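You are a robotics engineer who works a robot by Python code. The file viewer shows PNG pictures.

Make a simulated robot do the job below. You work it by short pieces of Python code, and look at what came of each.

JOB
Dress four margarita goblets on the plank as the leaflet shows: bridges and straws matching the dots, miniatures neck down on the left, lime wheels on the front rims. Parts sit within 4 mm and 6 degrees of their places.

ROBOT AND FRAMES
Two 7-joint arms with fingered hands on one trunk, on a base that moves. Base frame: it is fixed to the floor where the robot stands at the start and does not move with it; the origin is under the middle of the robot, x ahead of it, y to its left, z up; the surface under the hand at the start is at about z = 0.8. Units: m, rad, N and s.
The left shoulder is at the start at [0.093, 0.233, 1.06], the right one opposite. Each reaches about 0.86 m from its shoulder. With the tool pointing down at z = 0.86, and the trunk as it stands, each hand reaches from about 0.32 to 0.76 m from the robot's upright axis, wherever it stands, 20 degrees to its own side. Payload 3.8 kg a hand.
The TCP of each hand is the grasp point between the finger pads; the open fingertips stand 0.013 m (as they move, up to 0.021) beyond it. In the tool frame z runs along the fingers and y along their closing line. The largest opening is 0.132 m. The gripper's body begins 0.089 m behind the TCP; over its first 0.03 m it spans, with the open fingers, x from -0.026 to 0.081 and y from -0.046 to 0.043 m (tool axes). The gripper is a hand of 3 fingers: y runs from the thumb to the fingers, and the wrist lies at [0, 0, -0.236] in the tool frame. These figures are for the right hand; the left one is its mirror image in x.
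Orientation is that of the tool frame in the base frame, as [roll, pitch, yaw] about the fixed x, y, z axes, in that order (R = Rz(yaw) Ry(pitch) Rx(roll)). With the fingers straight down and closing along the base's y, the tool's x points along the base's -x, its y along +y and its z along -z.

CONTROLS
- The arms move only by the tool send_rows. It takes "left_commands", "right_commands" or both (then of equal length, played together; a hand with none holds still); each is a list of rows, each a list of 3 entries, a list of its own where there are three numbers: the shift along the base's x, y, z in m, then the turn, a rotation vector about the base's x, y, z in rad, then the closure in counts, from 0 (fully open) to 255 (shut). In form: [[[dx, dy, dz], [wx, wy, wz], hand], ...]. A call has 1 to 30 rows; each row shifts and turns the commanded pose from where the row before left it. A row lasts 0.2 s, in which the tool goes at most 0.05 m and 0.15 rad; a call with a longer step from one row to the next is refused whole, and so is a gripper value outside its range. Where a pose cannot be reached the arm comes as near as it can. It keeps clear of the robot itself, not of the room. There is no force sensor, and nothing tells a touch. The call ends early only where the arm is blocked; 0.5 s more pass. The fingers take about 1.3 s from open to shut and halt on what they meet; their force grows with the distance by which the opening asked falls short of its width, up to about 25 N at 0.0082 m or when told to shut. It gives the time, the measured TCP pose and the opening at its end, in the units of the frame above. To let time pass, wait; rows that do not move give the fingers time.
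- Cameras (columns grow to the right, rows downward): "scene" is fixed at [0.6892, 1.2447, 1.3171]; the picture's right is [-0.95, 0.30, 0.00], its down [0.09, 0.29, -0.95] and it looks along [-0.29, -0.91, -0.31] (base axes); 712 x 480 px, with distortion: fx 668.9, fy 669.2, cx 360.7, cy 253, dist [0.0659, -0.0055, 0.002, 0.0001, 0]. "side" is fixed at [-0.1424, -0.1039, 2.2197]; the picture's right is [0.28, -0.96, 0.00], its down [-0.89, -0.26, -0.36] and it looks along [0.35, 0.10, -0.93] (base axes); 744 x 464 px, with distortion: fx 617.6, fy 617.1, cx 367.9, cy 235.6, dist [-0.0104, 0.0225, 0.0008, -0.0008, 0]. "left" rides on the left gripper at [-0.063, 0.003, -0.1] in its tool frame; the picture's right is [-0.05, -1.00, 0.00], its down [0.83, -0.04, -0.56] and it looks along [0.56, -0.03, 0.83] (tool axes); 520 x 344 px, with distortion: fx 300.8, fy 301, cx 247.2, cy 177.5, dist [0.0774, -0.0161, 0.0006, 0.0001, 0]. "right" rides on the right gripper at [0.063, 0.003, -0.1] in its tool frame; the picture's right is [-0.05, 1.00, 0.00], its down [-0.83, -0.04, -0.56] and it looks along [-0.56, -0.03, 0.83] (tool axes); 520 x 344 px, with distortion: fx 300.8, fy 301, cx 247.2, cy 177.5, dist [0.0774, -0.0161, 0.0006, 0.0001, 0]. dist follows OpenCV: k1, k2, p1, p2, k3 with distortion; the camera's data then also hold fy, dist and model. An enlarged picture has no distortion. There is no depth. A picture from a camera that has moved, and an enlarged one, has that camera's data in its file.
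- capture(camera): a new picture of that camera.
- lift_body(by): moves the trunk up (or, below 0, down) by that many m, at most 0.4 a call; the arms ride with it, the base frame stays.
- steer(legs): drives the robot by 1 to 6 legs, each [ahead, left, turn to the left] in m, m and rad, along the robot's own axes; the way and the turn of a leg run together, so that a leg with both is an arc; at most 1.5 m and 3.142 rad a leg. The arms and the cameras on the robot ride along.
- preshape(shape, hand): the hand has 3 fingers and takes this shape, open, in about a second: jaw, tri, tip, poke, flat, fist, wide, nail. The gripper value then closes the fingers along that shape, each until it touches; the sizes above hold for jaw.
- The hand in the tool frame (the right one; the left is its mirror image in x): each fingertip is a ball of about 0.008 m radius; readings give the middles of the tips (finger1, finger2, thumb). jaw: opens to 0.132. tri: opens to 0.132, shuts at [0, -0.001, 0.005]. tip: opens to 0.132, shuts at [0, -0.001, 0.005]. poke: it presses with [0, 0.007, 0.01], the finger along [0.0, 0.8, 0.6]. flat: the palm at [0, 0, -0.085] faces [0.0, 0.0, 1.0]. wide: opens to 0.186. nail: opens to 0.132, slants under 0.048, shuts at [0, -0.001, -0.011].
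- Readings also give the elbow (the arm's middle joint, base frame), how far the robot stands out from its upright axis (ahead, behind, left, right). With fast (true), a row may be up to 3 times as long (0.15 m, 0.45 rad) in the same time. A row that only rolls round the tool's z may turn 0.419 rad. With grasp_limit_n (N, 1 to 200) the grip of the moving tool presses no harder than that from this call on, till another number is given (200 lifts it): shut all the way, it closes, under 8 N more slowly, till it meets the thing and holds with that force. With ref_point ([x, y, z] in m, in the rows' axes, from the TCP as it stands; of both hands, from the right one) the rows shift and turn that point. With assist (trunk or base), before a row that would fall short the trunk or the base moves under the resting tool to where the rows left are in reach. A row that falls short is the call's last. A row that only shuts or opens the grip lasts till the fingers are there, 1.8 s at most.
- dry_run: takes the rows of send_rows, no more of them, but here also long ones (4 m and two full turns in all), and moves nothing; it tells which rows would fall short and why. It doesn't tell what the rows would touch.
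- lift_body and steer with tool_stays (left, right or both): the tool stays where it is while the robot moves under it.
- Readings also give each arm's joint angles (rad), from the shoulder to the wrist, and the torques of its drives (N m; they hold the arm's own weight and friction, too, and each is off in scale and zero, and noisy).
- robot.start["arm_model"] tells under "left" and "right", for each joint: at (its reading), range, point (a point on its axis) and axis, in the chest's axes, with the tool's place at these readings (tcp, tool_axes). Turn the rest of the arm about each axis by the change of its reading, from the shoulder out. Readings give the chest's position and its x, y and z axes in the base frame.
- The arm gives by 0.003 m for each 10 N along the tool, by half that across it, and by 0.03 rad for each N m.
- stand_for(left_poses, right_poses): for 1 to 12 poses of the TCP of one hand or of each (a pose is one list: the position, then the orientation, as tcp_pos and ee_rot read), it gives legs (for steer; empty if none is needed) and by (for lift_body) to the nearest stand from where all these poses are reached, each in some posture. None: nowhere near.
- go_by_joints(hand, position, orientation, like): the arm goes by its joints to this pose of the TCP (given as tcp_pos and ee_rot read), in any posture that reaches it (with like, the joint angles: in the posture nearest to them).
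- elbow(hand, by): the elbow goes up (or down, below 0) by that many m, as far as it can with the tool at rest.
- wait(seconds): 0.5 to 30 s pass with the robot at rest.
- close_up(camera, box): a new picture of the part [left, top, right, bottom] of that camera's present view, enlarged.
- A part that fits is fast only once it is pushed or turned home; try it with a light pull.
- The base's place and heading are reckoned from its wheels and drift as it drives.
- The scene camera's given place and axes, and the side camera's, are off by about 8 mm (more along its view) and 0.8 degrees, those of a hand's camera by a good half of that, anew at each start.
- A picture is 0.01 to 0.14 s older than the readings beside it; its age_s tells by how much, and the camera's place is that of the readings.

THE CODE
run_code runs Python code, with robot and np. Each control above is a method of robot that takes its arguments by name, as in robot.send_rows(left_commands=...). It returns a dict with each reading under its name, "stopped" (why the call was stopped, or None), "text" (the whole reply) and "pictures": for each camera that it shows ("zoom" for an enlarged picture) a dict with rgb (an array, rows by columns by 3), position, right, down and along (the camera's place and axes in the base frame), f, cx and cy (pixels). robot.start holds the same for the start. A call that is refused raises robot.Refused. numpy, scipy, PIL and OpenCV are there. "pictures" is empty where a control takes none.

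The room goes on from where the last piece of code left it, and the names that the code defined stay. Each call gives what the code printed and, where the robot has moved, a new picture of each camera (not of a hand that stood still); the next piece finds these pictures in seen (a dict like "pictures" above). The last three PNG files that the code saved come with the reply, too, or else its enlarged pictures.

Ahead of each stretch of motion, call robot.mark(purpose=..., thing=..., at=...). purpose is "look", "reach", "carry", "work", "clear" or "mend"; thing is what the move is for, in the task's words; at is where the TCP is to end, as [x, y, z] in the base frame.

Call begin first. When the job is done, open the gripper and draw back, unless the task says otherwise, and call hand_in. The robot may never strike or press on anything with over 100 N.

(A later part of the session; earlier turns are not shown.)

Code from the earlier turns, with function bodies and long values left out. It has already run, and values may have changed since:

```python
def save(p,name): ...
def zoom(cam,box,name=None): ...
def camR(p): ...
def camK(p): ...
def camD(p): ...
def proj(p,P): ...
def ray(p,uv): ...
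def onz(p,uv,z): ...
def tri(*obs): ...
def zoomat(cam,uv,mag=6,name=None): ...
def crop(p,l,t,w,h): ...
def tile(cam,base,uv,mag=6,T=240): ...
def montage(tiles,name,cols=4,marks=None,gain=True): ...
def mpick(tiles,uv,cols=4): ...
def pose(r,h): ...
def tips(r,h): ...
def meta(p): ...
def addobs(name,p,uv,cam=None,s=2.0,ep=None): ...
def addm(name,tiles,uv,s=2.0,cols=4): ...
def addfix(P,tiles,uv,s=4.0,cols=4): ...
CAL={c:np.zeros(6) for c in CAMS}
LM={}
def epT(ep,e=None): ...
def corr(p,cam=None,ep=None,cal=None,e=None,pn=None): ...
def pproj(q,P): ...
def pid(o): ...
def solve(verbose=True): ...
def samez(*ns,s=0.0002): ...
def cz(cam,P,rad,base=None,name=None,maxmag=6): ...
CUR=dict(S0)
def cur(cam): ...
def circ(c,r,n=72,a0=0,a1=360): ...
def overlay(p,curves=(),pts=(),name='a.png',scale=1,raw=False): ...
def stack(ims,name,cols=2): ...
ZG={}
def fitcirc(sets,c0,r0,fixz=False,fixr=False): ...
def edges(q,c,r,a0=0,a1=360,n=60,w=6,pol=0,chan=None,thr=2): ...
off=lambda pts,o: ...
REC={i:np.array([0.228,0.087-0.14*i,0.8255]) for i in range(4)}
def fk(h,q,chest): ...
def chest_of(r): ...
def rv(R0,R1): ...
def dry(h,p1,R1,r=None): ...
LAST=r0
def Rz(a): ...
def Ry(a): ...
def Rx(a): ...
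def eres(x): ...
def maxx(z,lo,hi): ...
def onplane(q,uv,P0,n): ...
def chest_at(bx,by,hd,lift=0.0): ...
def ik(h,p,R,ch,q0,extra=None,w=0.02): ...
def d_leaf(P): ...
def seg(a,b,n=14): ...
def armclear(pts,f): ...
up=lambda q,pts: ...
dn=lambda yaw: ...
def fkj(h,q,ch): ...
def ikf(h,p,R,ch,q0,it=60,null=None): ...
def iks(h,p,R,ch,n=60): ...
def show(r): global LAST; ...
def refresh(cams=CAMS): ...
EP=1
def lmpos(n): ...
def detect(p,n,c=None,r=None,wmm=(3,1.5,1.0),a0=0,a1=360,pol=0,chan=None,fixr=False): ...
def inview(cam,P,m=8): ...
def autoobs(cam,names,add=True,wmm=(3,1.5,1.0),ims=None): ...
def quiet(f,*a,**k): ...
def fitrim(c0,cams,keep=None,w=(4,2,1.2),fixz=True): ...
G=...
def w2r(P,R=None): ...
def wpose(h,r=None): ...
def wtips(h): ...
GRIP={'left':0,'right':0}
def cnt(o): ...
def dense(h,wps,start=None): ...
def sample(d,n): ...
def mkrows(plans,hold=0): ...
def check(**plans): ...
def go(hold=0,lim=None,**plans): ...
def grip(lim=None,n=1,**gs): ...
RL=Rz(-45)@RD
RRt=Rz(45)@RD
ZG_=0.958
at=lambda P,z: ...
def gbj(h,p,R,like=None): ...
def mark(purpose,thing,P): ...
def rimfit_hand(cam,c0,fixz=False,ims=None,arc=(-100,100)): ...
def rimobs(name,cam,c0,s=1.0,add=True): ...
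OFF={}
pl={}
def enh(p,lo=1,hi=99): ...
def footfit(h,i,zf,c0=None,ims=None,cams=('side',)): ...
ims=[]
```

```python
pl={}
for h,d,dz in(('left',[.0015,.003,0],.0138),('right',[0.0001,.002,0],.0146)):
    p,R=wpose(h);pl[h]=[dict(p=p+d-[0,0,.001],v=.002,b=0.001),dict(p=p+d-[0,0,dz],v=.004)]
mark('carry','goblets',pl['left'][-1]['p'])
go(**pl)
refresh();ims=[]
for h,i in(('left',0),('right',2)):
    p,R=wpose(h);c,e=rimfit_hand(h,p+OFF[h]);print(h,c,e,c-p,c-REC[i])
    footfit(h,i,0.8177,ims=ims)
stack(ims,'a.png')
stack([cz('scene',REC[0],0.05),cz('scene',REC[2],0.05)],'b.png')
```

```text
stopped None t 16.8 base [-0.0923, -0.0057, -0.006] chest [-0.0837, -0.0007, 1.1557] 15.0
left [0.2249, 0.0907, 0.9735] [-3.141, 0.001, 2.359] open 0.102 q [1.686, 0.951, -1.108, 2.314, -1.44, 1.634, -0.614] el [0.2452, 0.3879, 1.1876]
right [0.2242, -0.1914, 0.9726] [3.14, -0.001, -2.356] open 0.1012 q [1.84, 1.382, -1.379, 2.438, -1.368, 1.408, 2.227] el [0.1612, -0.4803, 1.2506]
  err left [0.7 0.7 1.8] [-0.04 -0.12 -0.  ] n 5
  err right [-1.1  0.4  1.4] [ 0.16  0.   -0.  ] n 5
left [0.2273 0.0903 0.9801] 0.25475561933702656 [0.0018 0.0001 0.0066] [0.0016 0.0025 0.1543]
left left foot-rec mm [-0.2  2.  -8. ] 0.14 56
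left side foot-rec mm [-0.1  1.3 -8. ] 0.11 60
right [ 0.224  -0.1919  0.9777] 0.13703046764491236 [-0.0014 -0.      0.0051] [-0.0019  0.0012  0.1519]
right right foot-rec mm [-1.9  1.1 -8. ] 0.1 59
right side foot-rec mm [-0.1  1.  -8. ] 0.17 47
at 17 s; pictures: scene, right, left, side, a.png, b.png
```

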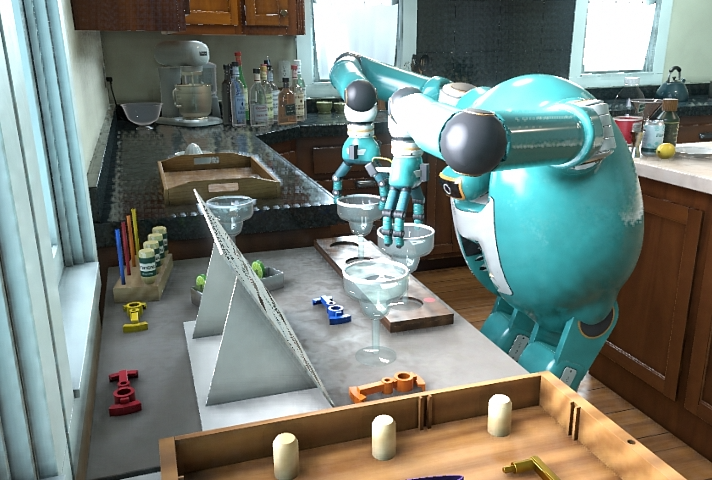

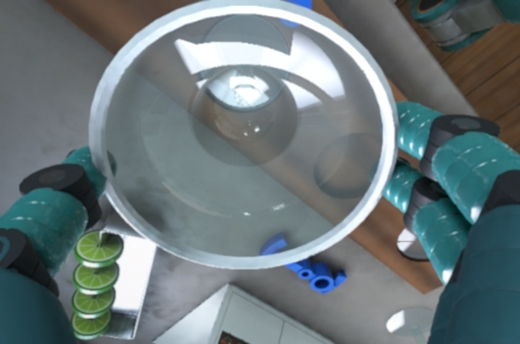

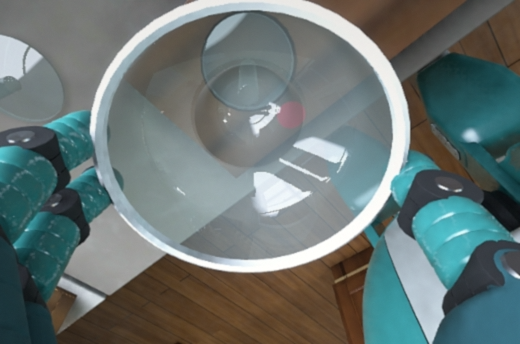

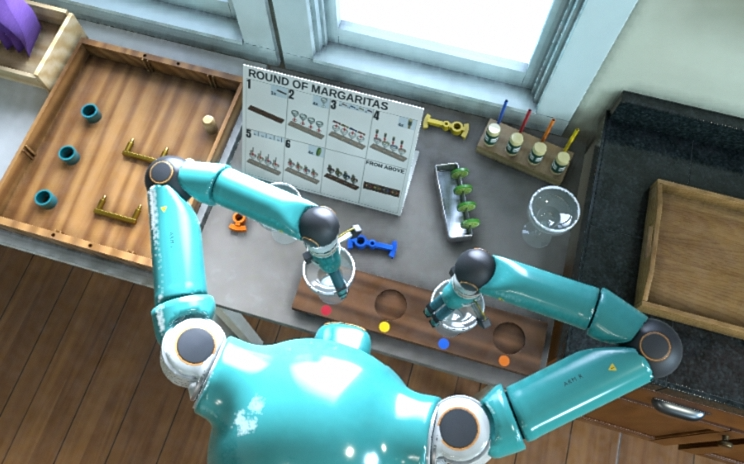

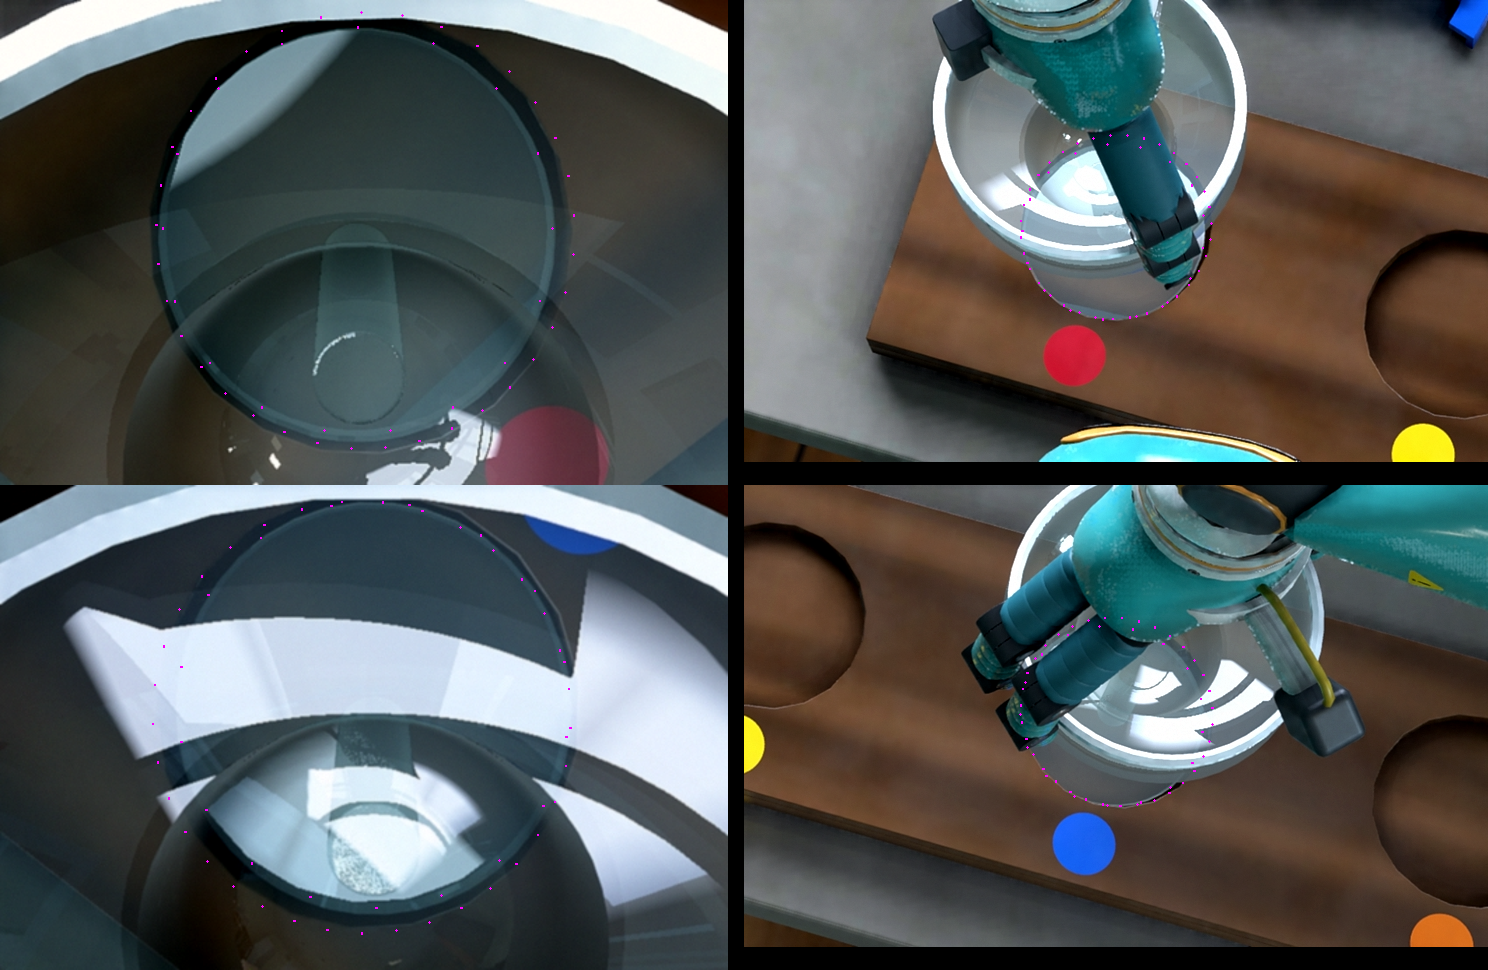

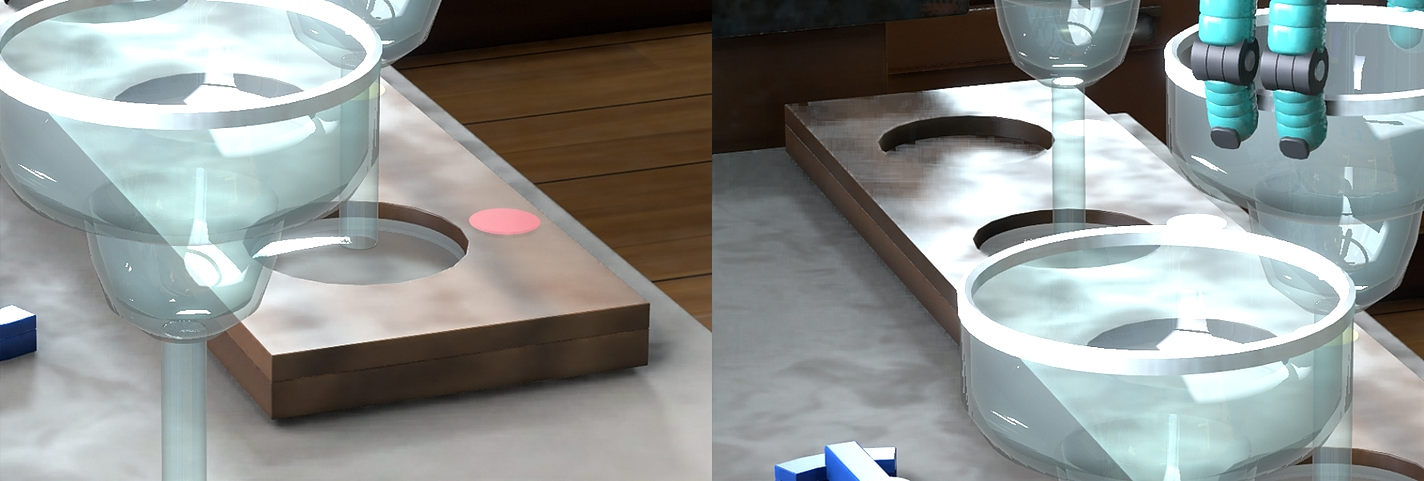

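```python
mark('work','goblets (press home)',wpose('left')[0]-[0,0,.002])
pl={h:[dict(p=wpose(h)[0]-[0,0,.0025],v=.002)] for h in('left','right')}
go(**pl)
print(LAST['left_fingertips'],LAST['right_fingertips'])
mark('clear','goblets',wpose('left')[0])
grip(left=0,right=0)
refresh()
for h,i in(('left',0),('right',2)):
    p,R=wpose(h);c,e=rimfit_hand(h,at(REC[i],0.9765));print(h,c,e,c-REC[i])
    rimobs('x','scene',at(REC[i],0.9763),add=False);rimobs('x','side',at(REC[i],0.9763),add=False)
    print(fitrim(at(REC[i],0.9763),['scene','side'],fixz=False,w=(2,1.2,1)))
save(CUR['side'],'a.png')
```

```text
stopped None t 17.4 base [-0.0923, -0.0057, -0.006] chest [-0.085, 0.0001, 1.1559] 15.0
left [0.2247, 0.0907, 0.9732] [-3.139, 0.002, 2.36] open 0.102 q [1.684, 0.951, -1.108, 2.316, -1.442, 1.634, -0.614] el [0.2459, 0.3902, 1.1867]
right [0.2244, -0.1917, 0.9721] [3.141, 0.002, -2.359] open 0.1009 q [1.836, 1.388, -1.379, 2.44, -1.372, 1.405, 2.227] el [0.1552, -0.4799, 1.2511]
  err left [-0.2 -0.   2.2] [-0.12  0.04  0.06] n 2
  err right [ 0.2 -0.3  2. ] [ 0.08 -0.16 -0.17] n 2
[[-0.0123, 0.0565, 0.0049], [0.0113, 0.0574, 0.0058], [0.0004, -0.0634, 0.0056]] [[0.0118, 0.058, 0.0043], [-0.0114, 0.0573, 0.0049], [-0.0004, -0.0621, 0.0037]]
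stopped None t 18.8 base [-0.0923, -0.0057, -0.006] chest [-0.0834, 0.0004, 1.1558] 15.1
left [0.2247, 0.0929, 0.9703] [-3.137, 0.001, 2.36] open 0.1321 q [1.677, 0.953, -1.112, 2.318, -1.449, 1.63, -0.616] el [0.2469, 0.3892, 1.1824]
right [0.2245, -0.1923, 0.9675] [3.142, 0.002, -2.363] open 0.1319 q [1.829, 1.386, -1.384, 2.442, -1.386, 1.401, 2.234] el [0.1571, -0.4804, 1.2514]
left [[-0.0123, 0.0739, 0.0058], [0.0116, 0.0737, 0.0055], [-0.0004, -0.0761, 0.0046]]
right [[0.0118, 0.0742, 0.0053], [-0.0122, 0.074, 0.0049], [0.0005, -0.0764, 0.0038]]
left [0.2263 0.089  0.9803] 0.1829115338997384 [0.0006 0.0012 0.1545]
x scene [0.223  0.0831 0.9763] 0.17
x side [0.2262 0.0898 0.9763] 0.17
(array([0.2255, 0.0895, 0.9781]), 0.14444978004427478, [48, 33])
right [ 0.2246 -0.1933  0.9774] 0.15888069509564826 [-0.0012 -0.0001  0.1517]
x scene [ 0.2234 -0.2013  0.9763] 0.13
x side [ 0.2268 -0.1918  0.9763] 0.17
(array([ 0.2261, -0.1916,  0.9785]), 0.13759033379742874, [49, 36])
at 19 s; pictures: scene, right, left, side, a.png
```

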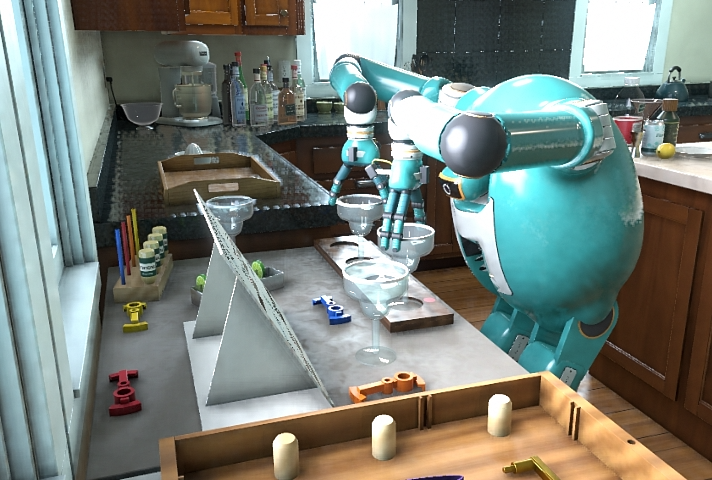

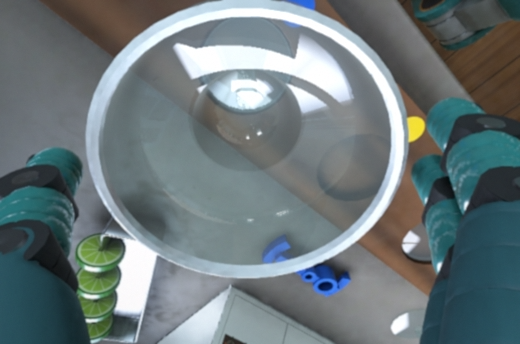

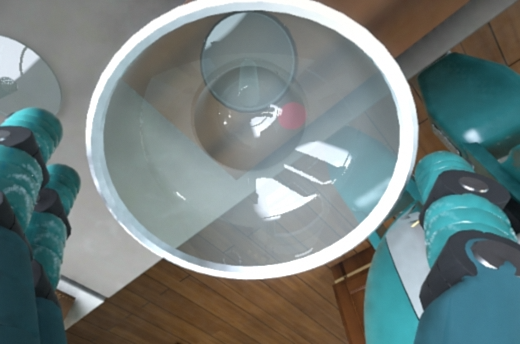

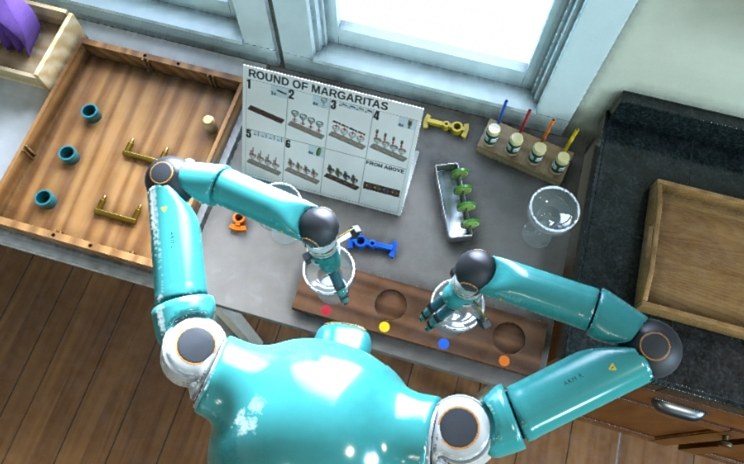

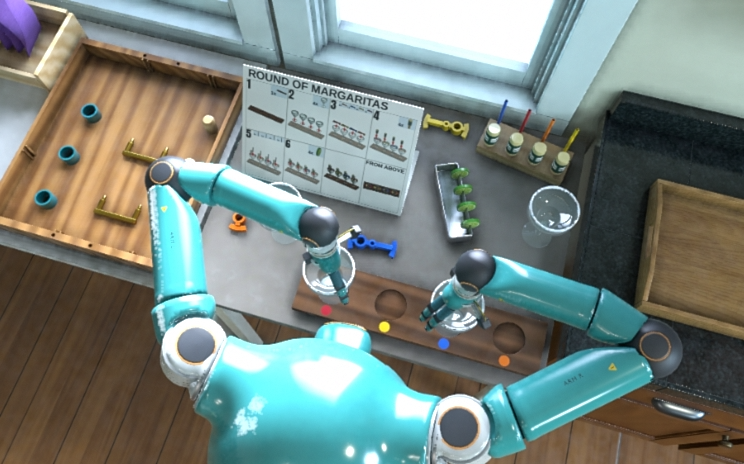

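```python
ZRIM=0.9783
pl={}
for h,g,R in(('left',2,RL),('right',4,RRt)):
    p,_=wpose(h)
    pl[h]=[dict(p=at(p,1.03),R=R,b=.02,v=.02),dict(p=at(G[g],1.02),b=.025),dict(p=at(G[g],ZG_),v=.015)]
mark('reach','goblets',at(G[2],ZG_))
if check(**pl): go(**pl)
refresh()
for h,g in(('left',2),('right',4)):
    p,R=wpose(h);c,e=rimfit_hand(h,G[g]);print(h,c,e,c-G[g],c-p)
```

```text
17 rows: every row is in reach
stopped None t 22.6 base [-0.0923, -0.0057, -0.006] chest [-0.0836, 0.0003, 1.1561] 15.0
left [0.3432, 0.2454, 0.9577] [3.138, -0.002, 2.355] open 0.1321 q [1.456, 1.306, -1.025, 2.009, -1.503, 1.616, -1.318] el [0.163, 0.4851, 1.1772]
right [0.5055, -0.3511, 0.9585] [3.141, 0.0, -2.355] open 0.1319 q [1.719, 1.117, -1.398, 1.11, -1.405, 1.525, 1.145] el [0.2205, -0.4253, 1.2052]
  err left [ 1.4 -2.2 -0.3] [ 0.23 -0.06  0.04] n 17
  err right [0.4 1.  0.5] [0.02 0.02 0.18] n 17
left [0.3431 0.2483 0.9622] 0.16060916446835344 [ 0.0009  0.001  -0.0001] [-0.0005  0.0032  0.0045]
right [ 0.5057 -0.3503  0.9617] 0.11792701114225318 [-0.0009  0.0018 -0.0006] [-0.0013  0.0008  0.0032]
at 23 s; pictures: scene, right, left, side
```

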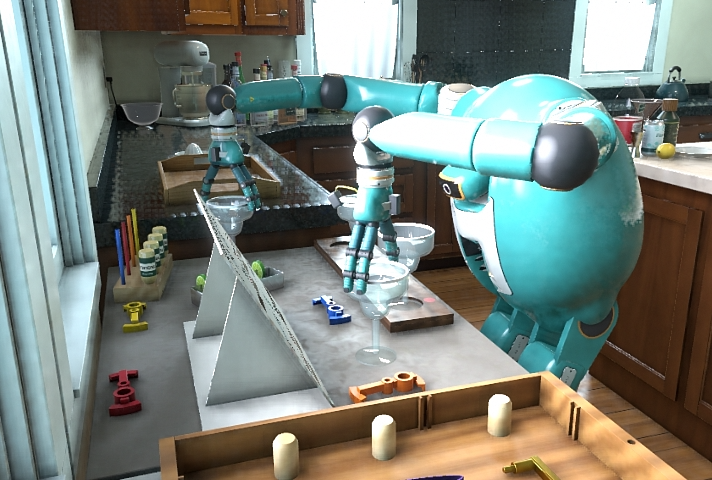

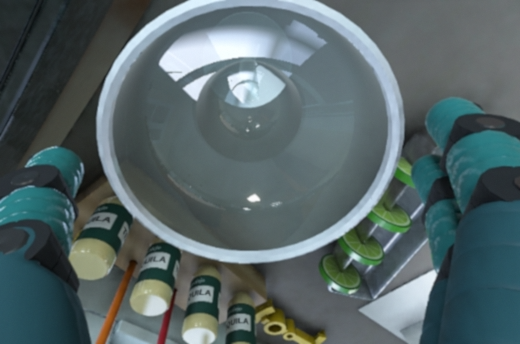

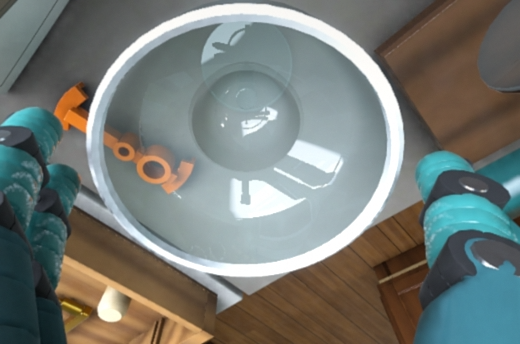

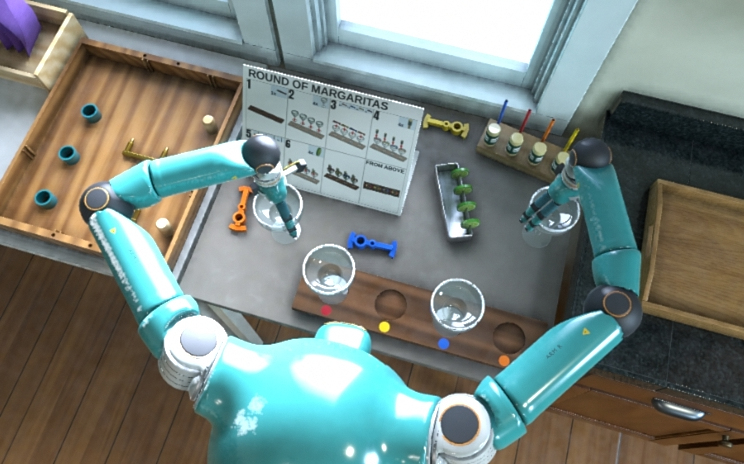

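```python
mark('reach','goblets',at(G[2],ZG_))
r=robot.send_rows(left_commands=[[[-.0006,.0024,0],[0,0,0],cnt(.122)],[[0,0,0],[0,0,0],cnt(.095)]],right_commands=[[[-.0008,.0003,0],[0,0,0],cnt(.122)],[[0,0,0],[0,0,0],cnt(.095)]],grasp_limit_n=14);show(r)
GRIP.update(left=cnt(.095),right=cnt(.095))
refresh(['left','right'])
for h,g in(('left',2),('right',4)):
    c,e=rimfit_hand(h,G[g]);p,R=wpose(h);OFF[h]=c-p;print(h,c,e,OFF[h],LAST[h+'_fingertips'])
assert 0.098<LAST['left_opening']<0.106 and 0.098<LAST['right_opening']<0.106
zc=ZG_+.042
tL=REC[1]-OFF['left'];tR=REC[3]-OFF['right']
pl=dict(left=[dict(p=at(wpose('left')[0],zc),b=.012,v=.015),dict(p=[.385,.12,zc],b=.08,v=.035),dict(p=[.385,tL[1],zc],b=.08,v=.035),dict(p=at(tL,zc),b=.012,v=.03),dict(p=at(tL,ZG_+.028),v=.012)],
        right=[dict(p=at(wpose('right')[0],zc),b=.012,v=.015),dict(p=at(tR,zc),b=.012,v=.03),dict(p=at(tR,ZG_+.028),v=.012)])
d=dense('left',pl['left']);print('min dist to goblets',[np.linalg.norm(d['p'][:,:2]-REC[i][:2],axis=1).min().round(3) for i in(0,2)])
mark('carry','goblets',at(REC[1],ZG_+.016))
if check(**pl): go(**pl)
refresh();ims=[]
for h,i in(('left',1),('right',3)):
    p,R=wpose(h);c,e=rimfit_hand(h,p+OFF[h]);print(h,c,e,c-p,c-REC[i]);footfit(h,i,p[2]+OFF[h][2]-0.1595,ims=ims)
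stack(ims,'a.png')
```

```text
stopped None t 24.3 base [-0.0923, -0.0057, -0.006] chest [-0.0835, 0.0005, 1.156] 15.0
left [0.3427, 0.2479, 0.958] [3.137, -0.002, 2.355] open 0.1023 q [1.452, 1.312, -1.023, 2.011, -1.503, 1.614, -1.323] el [0.1655, 0.4861, 1.1792]
right [0.505, -0.3502, 0.9591] [3.141, 0.002, -2.355] open 0.1039 q [1.721, 1.119, -1.396, 1.117, -1.403, 1.525, 1.15] el [0.2184, -0.4321, 1.2099]
left [0.3416 0.2484 0.963 ] 0.1362592819396347 [-0.0015  0.0008  0.005 ] [[-0.0121, 0.0569, 0.0058], [0.0122, 0.0573, 0.006], [0.0001, -0.0625, 0.0047]]
right [ 0.5059 -0.3523  0.9619] 0.19007155276342305 [-0.0006 -0.0021  0.0028] [[0.0112, 0.0582, 0.0057], [-0.0122, 0.0569, 0.0053], [0.0, -0.0626, 0.0049]]
min dist to goblets [np.float64(0.141), np.float64(0.14)]
19 rows: every row is in reach
stopped None t 28.6 base [-0.0923, -0.0057, -0.006] chest [-0.0831, 0.0004, 1.1557] 15.1
left [0.2236, -0.0516, 0.9856] [3.14, -0.002, 2.35] open 0.1015 q [1.822, 0.48, -1.134, 1.969, -1.487, 1.7, -0.48] el [0.2892, 0.2353, 1.1817]
right [0.2239, -0.3329, 0.9868] [3.141, 0.002, -2.355] open 0.1032 q [1.66, 1.878, -1.3, 2.381, -1.306, 1.417, 1.658] el [0.0135, -0.5421, 1.2604]
  err left [-2.7  1.4 -0.4] [-0.12  0.12 -0.29] n 19
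  err right [-1.1 -1.7  0.8] [0. 0. 0.] n 19
left [ 0.2242 -0.0533  0.9909] 0.20920032695210874 [-0.0004 -0.0012  0.0053] [-0.0016 -0.0006  0.1652]
left left foot-rec mm [-1.9 -1.8  5.3] 0.18 54
left side foot-rec mm [-2.7 -1.4  5.3] 0.13 57
right [ 0.225  -0.3363  0.9885] 0.17338969384589686 [-0.0004 -0.0029  0.0017] [-0.0009 -0.0025  0.1627]
right right foot-rec mm [-1.1 -2.7  4.4] 0.11 42
right side foot-rec mm [-1.3 -1.6  4.4] 0.08 57
at 29 s; pictures: scene, right, left, side, a.png
```

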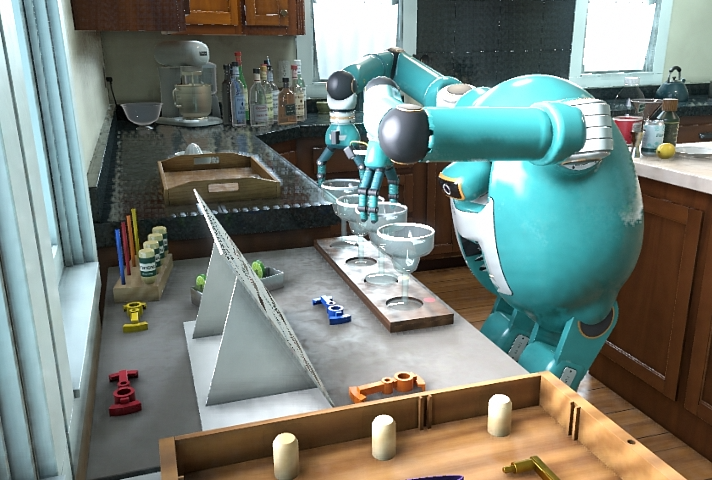

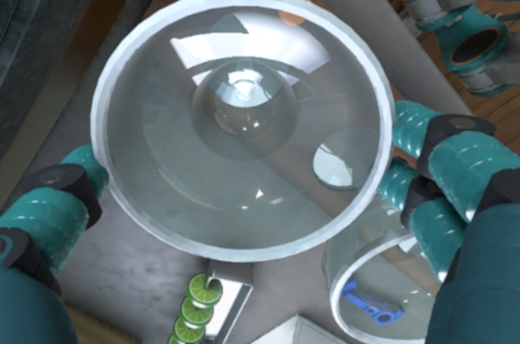

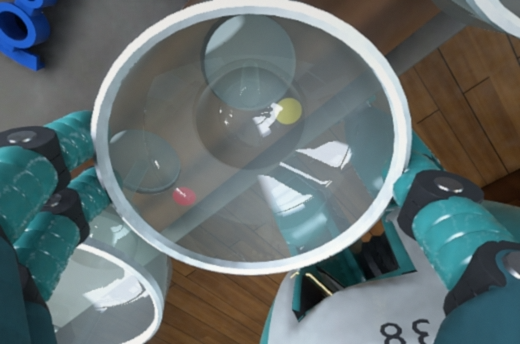

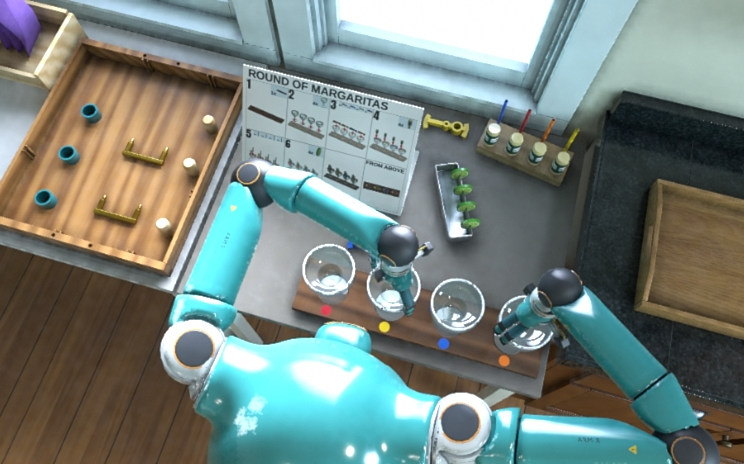

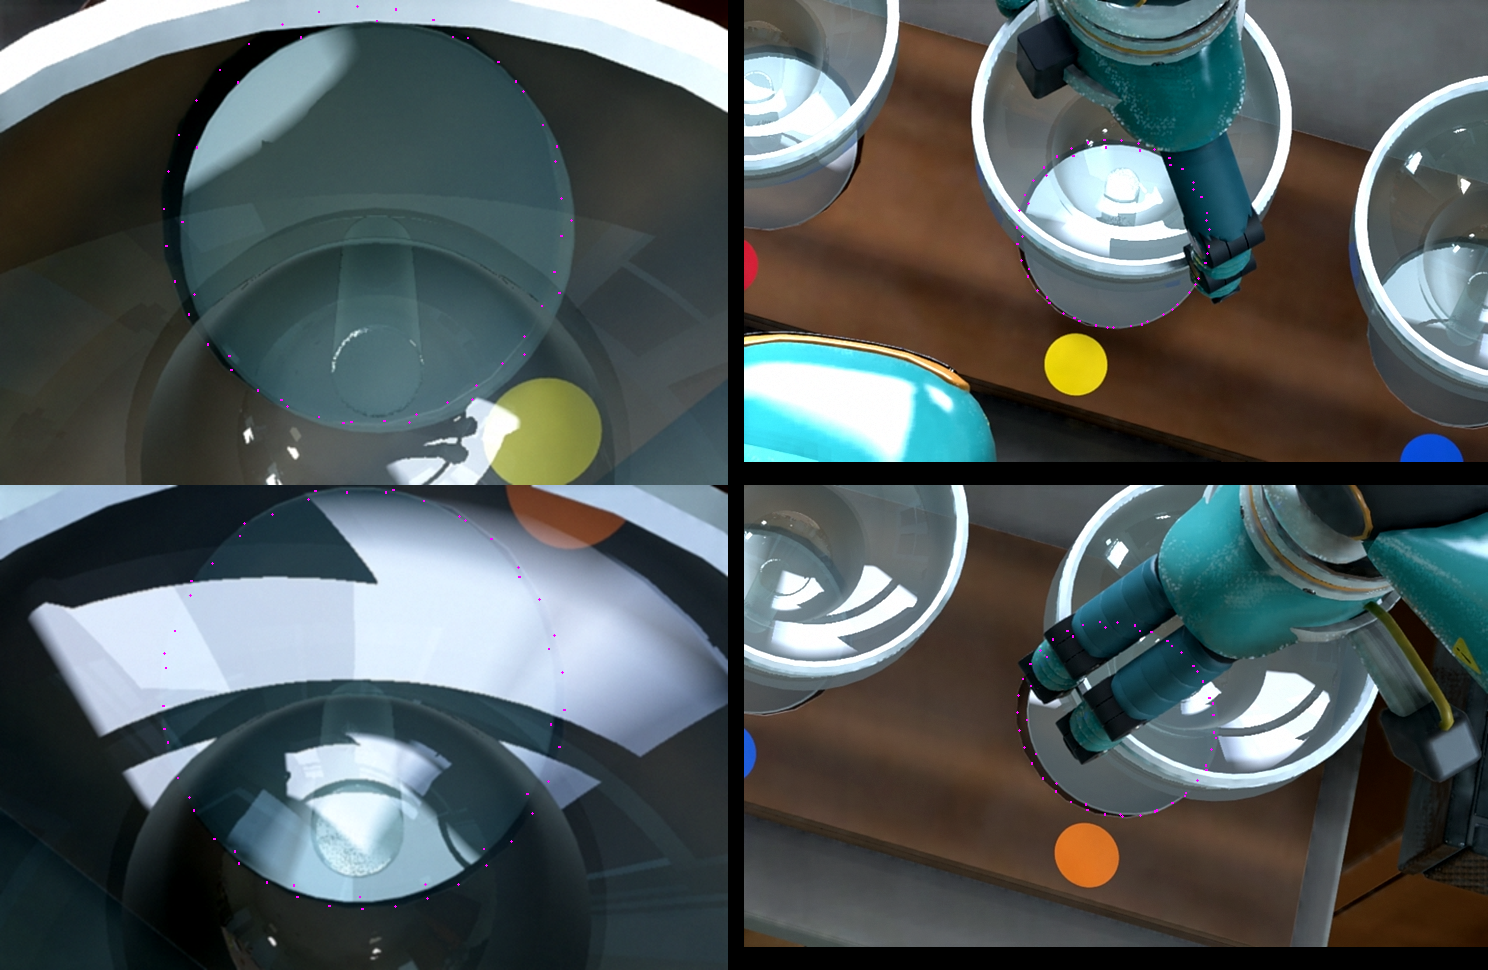

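```python
pl={}
for h,d,dz in(('left',[.002,.0011,0],.0135),('right',[0.001,.0015,0],.013)):
    p,R=wpose(h);pl[h]=[dict(p=p+d-[0,0,.001],v=.002,b=0.001),dict(p=p+d-[0,0,dz],v=.004)]
mark('carry','goblets',pl['left'][-1]['p'])
go(**pl)
refresh();ims=[]
for h,i in(('left',1),('right',3)):
    p,R=wpose(h);c,e=rimfit_hand(h,p+OFF[h]);print(h,c,e,c-p,c-REC[i])
    footfit(h,i,0.820,ims=ims)
stack(ims,'a.png')
stack([cz('scene',REC[1],0.05),cz('scene',REC[3],0.05)],'b.png')
```

```text
stopped None t 29.8 base [-0.0923, -0.0057, -0.006] chest [-0.0837, 0.0007, 1.1559] 15.0
left [0.2258, -0.0507, 0.9727] [3.14, -0.001, 2.35] open 0.1014 q [1.799, 0.482, -1.154, 1.974, -1.515, 1.686, -0.487] el [0.2834, 0.2401, 1.176]
right [0.2257, -0.3301, 0.975] [-3.14, 0.002, -2.355] open 0.1029 q [1.634, 1.861, -1.312, 2.384, -1.339, 1.391, 1.672] el [0.0185, -0.5406, 1.2582]
  err left [ 0.2 -0.2  0.6] [-0.04 -0.04  0.  ] n 5
  err right [0.8 1.3 1.2] [-0.09 -0.09 -0.  ] n 5
left [ 0.2269 -0.0503  0.9782] 0.1443494763452203 [0.0002 0.0009 0.0055] [0.0012 0.0024 0.1524]
left left foot-rec mm [ 1.3  1.  -5.7] 0.19 51
left side foot-rec mm [-0.3 -0.4 -5.7] 0.11 55
right [ 0.2255 -0.3333  0.9774] 0.16744564216528335 [-0.0016 -0.0027  0.0024] [-0.0003  0.0005  0.1516]
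right right foot-rec mm [-0.1  0.3 -5.7] 0.05 56
right side foot-rec mm [ 0.7  0.8 -5.7] 0.07 56
at 30 s; pictures: scene, right, left, side, a.png, b.png
```

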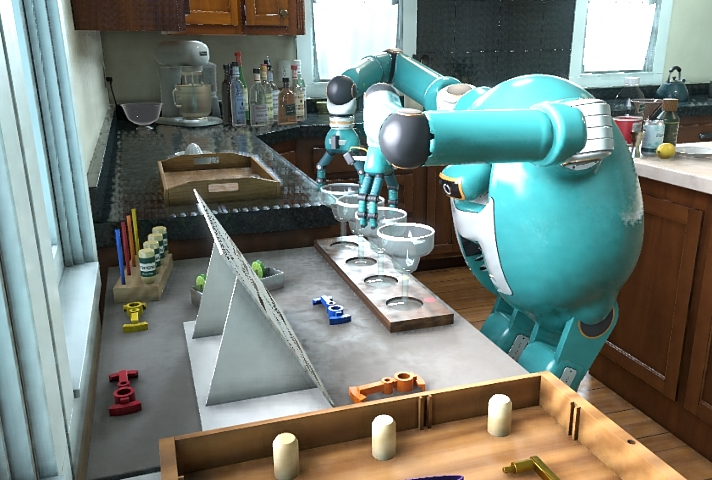

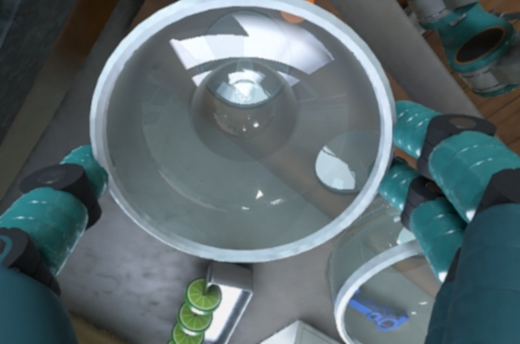

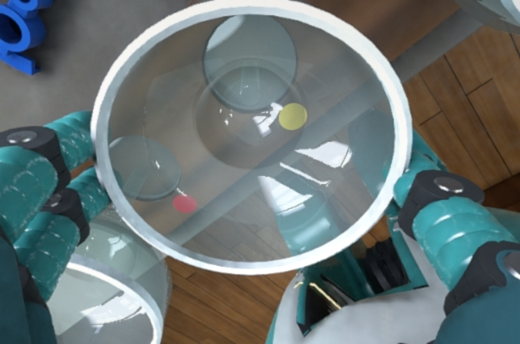

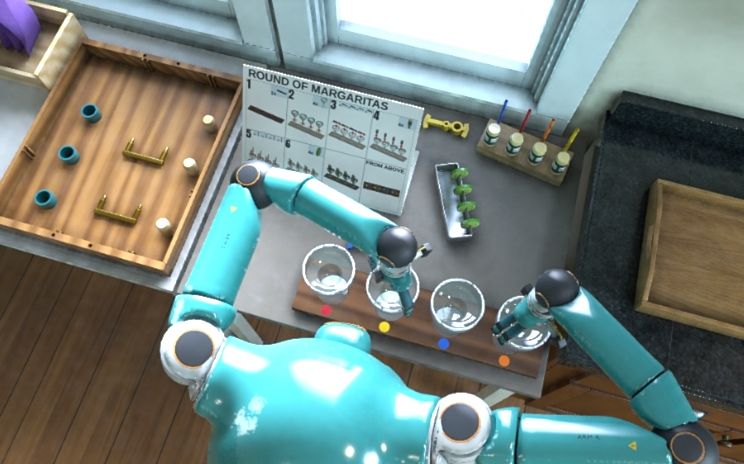

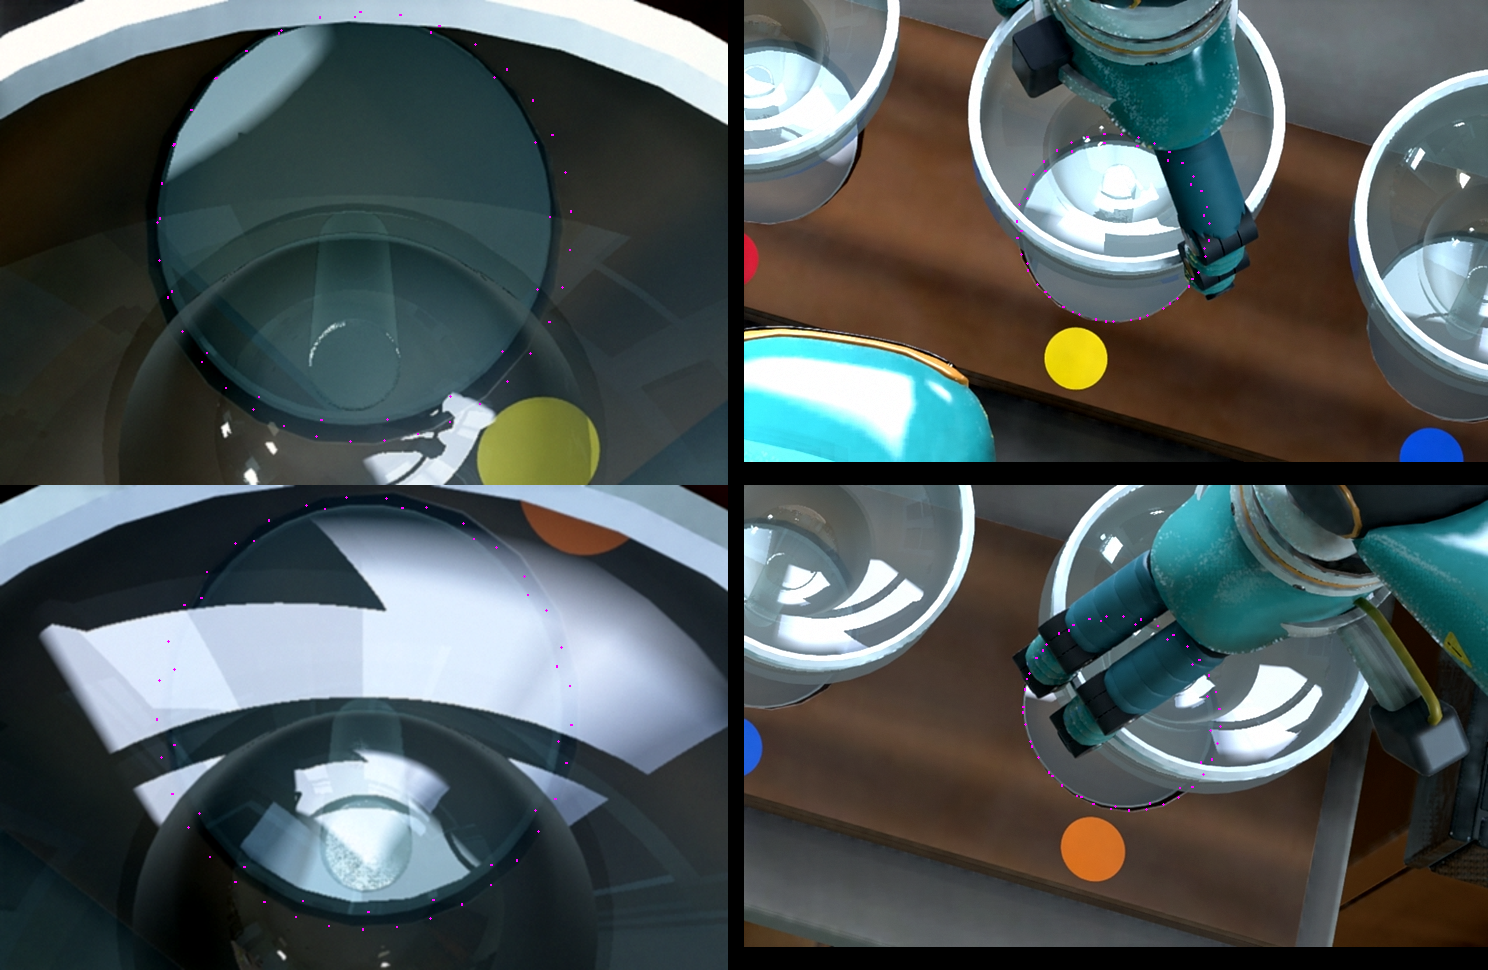

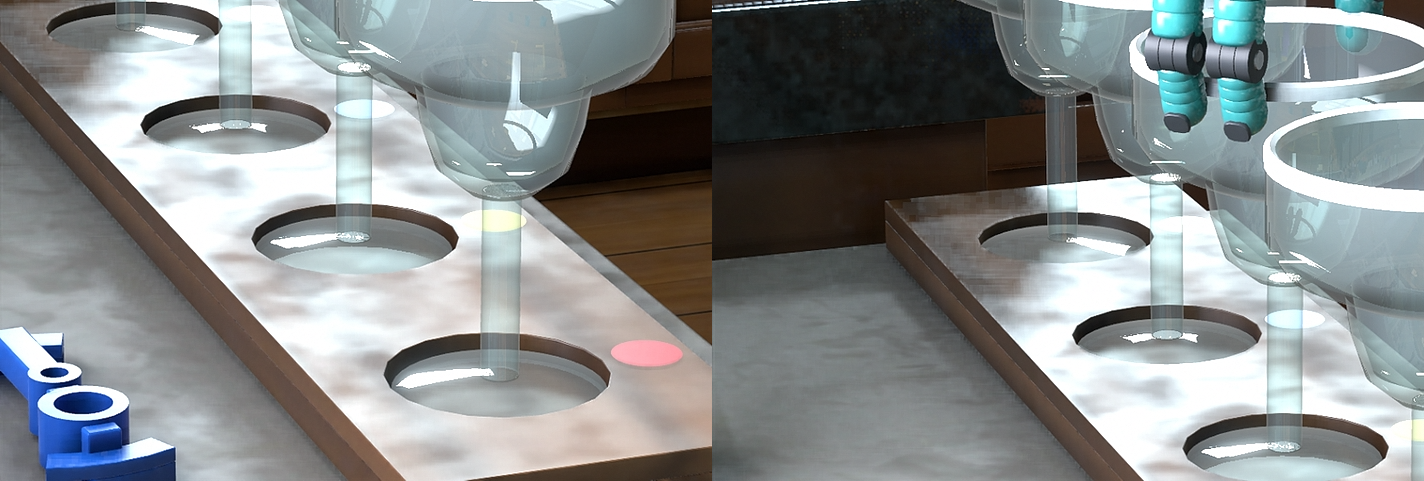

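```python
mark('clear','goblets',wpose('left')[0])
grip(left=0,right=0)
refresh()
pz=zoom('right',[380,0,520,130],'a.png')
GP={}
for i in range(4):
    c,e,n=fitrim(at(REC[i],ZRIM),['scene','side'],fixz=False,w=(2,1.2,1));print(i,c,((c-REC[i])*1000).round(1),e,n);GP[i]=at(c,ZRIM)
for h,i in(('left',1),('right',3)): print(rimfit_hand(h,GP[i]))
zO=cz('scene',[0.366,0.37,0.812],0.05,name='b.png')
zO2=cz('side',[0.366,0.37,0.812],0.06,name='c.png',maxmag=8)
```

```text
stopped None t 31.2 base [-0.0923, -0.0057, -0.006] chest [-0.0834, 0.0004, 1.1557] 15.1
left [0.2268, -0.0506, 0.9726] [3.137, -0.002, 2.355] open 0.1315 q [1.799, 0.482, -1.155, 1.974, -1.517, 1.684, -0.489] el [0.2829, 0.2418, 1.1768]
right [0.225, -0.3311, 0.9731] [3.141, 0.002, -2.355] open 0.131 q [1.63, 1.859, -1.314, 2.384, -1.344, 1.388, 1.674] el [0.0202, -0.5426, 1.2591]
left [[-0.0117, 0.0743, 0.0046], [0.0117, 0.0744, 0.0048], [0.0, -0.075, 0.0033]]
right [[0.0112, 0.0739, 0.006], [-0.0125, 0.0744, 0.005], [0.0, -0.0746, 0.0044]]
0 [0.2255 0.0894 0.9781] [ -0.2   1.6 152.4] 0.10802376540188814 [59, 60]
1 [ 0.2265 -0.0525  0.9782] [  0.8   0.2 152.5] 0.1695432242301608 [46, 35]
2 [ 0.2262 -0.1917  0.9783] [  0.3   1.5 152.6] 0.14727800042226782 [45, 60]
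3 [ 0.227  -0.3329  0.9787] [  1.2   0.9 152.9] 0.14576606682631654 [49, 35]
(array([ 0.2262, -0.0514,  0.9788]), 0.15760274859195425)
(array([ 0.2264, -0.3331,  0.9773]), 0.1317150523047829)
at 31 s; pictures: scene, right, left, side, a.png, b.png, c.png
```

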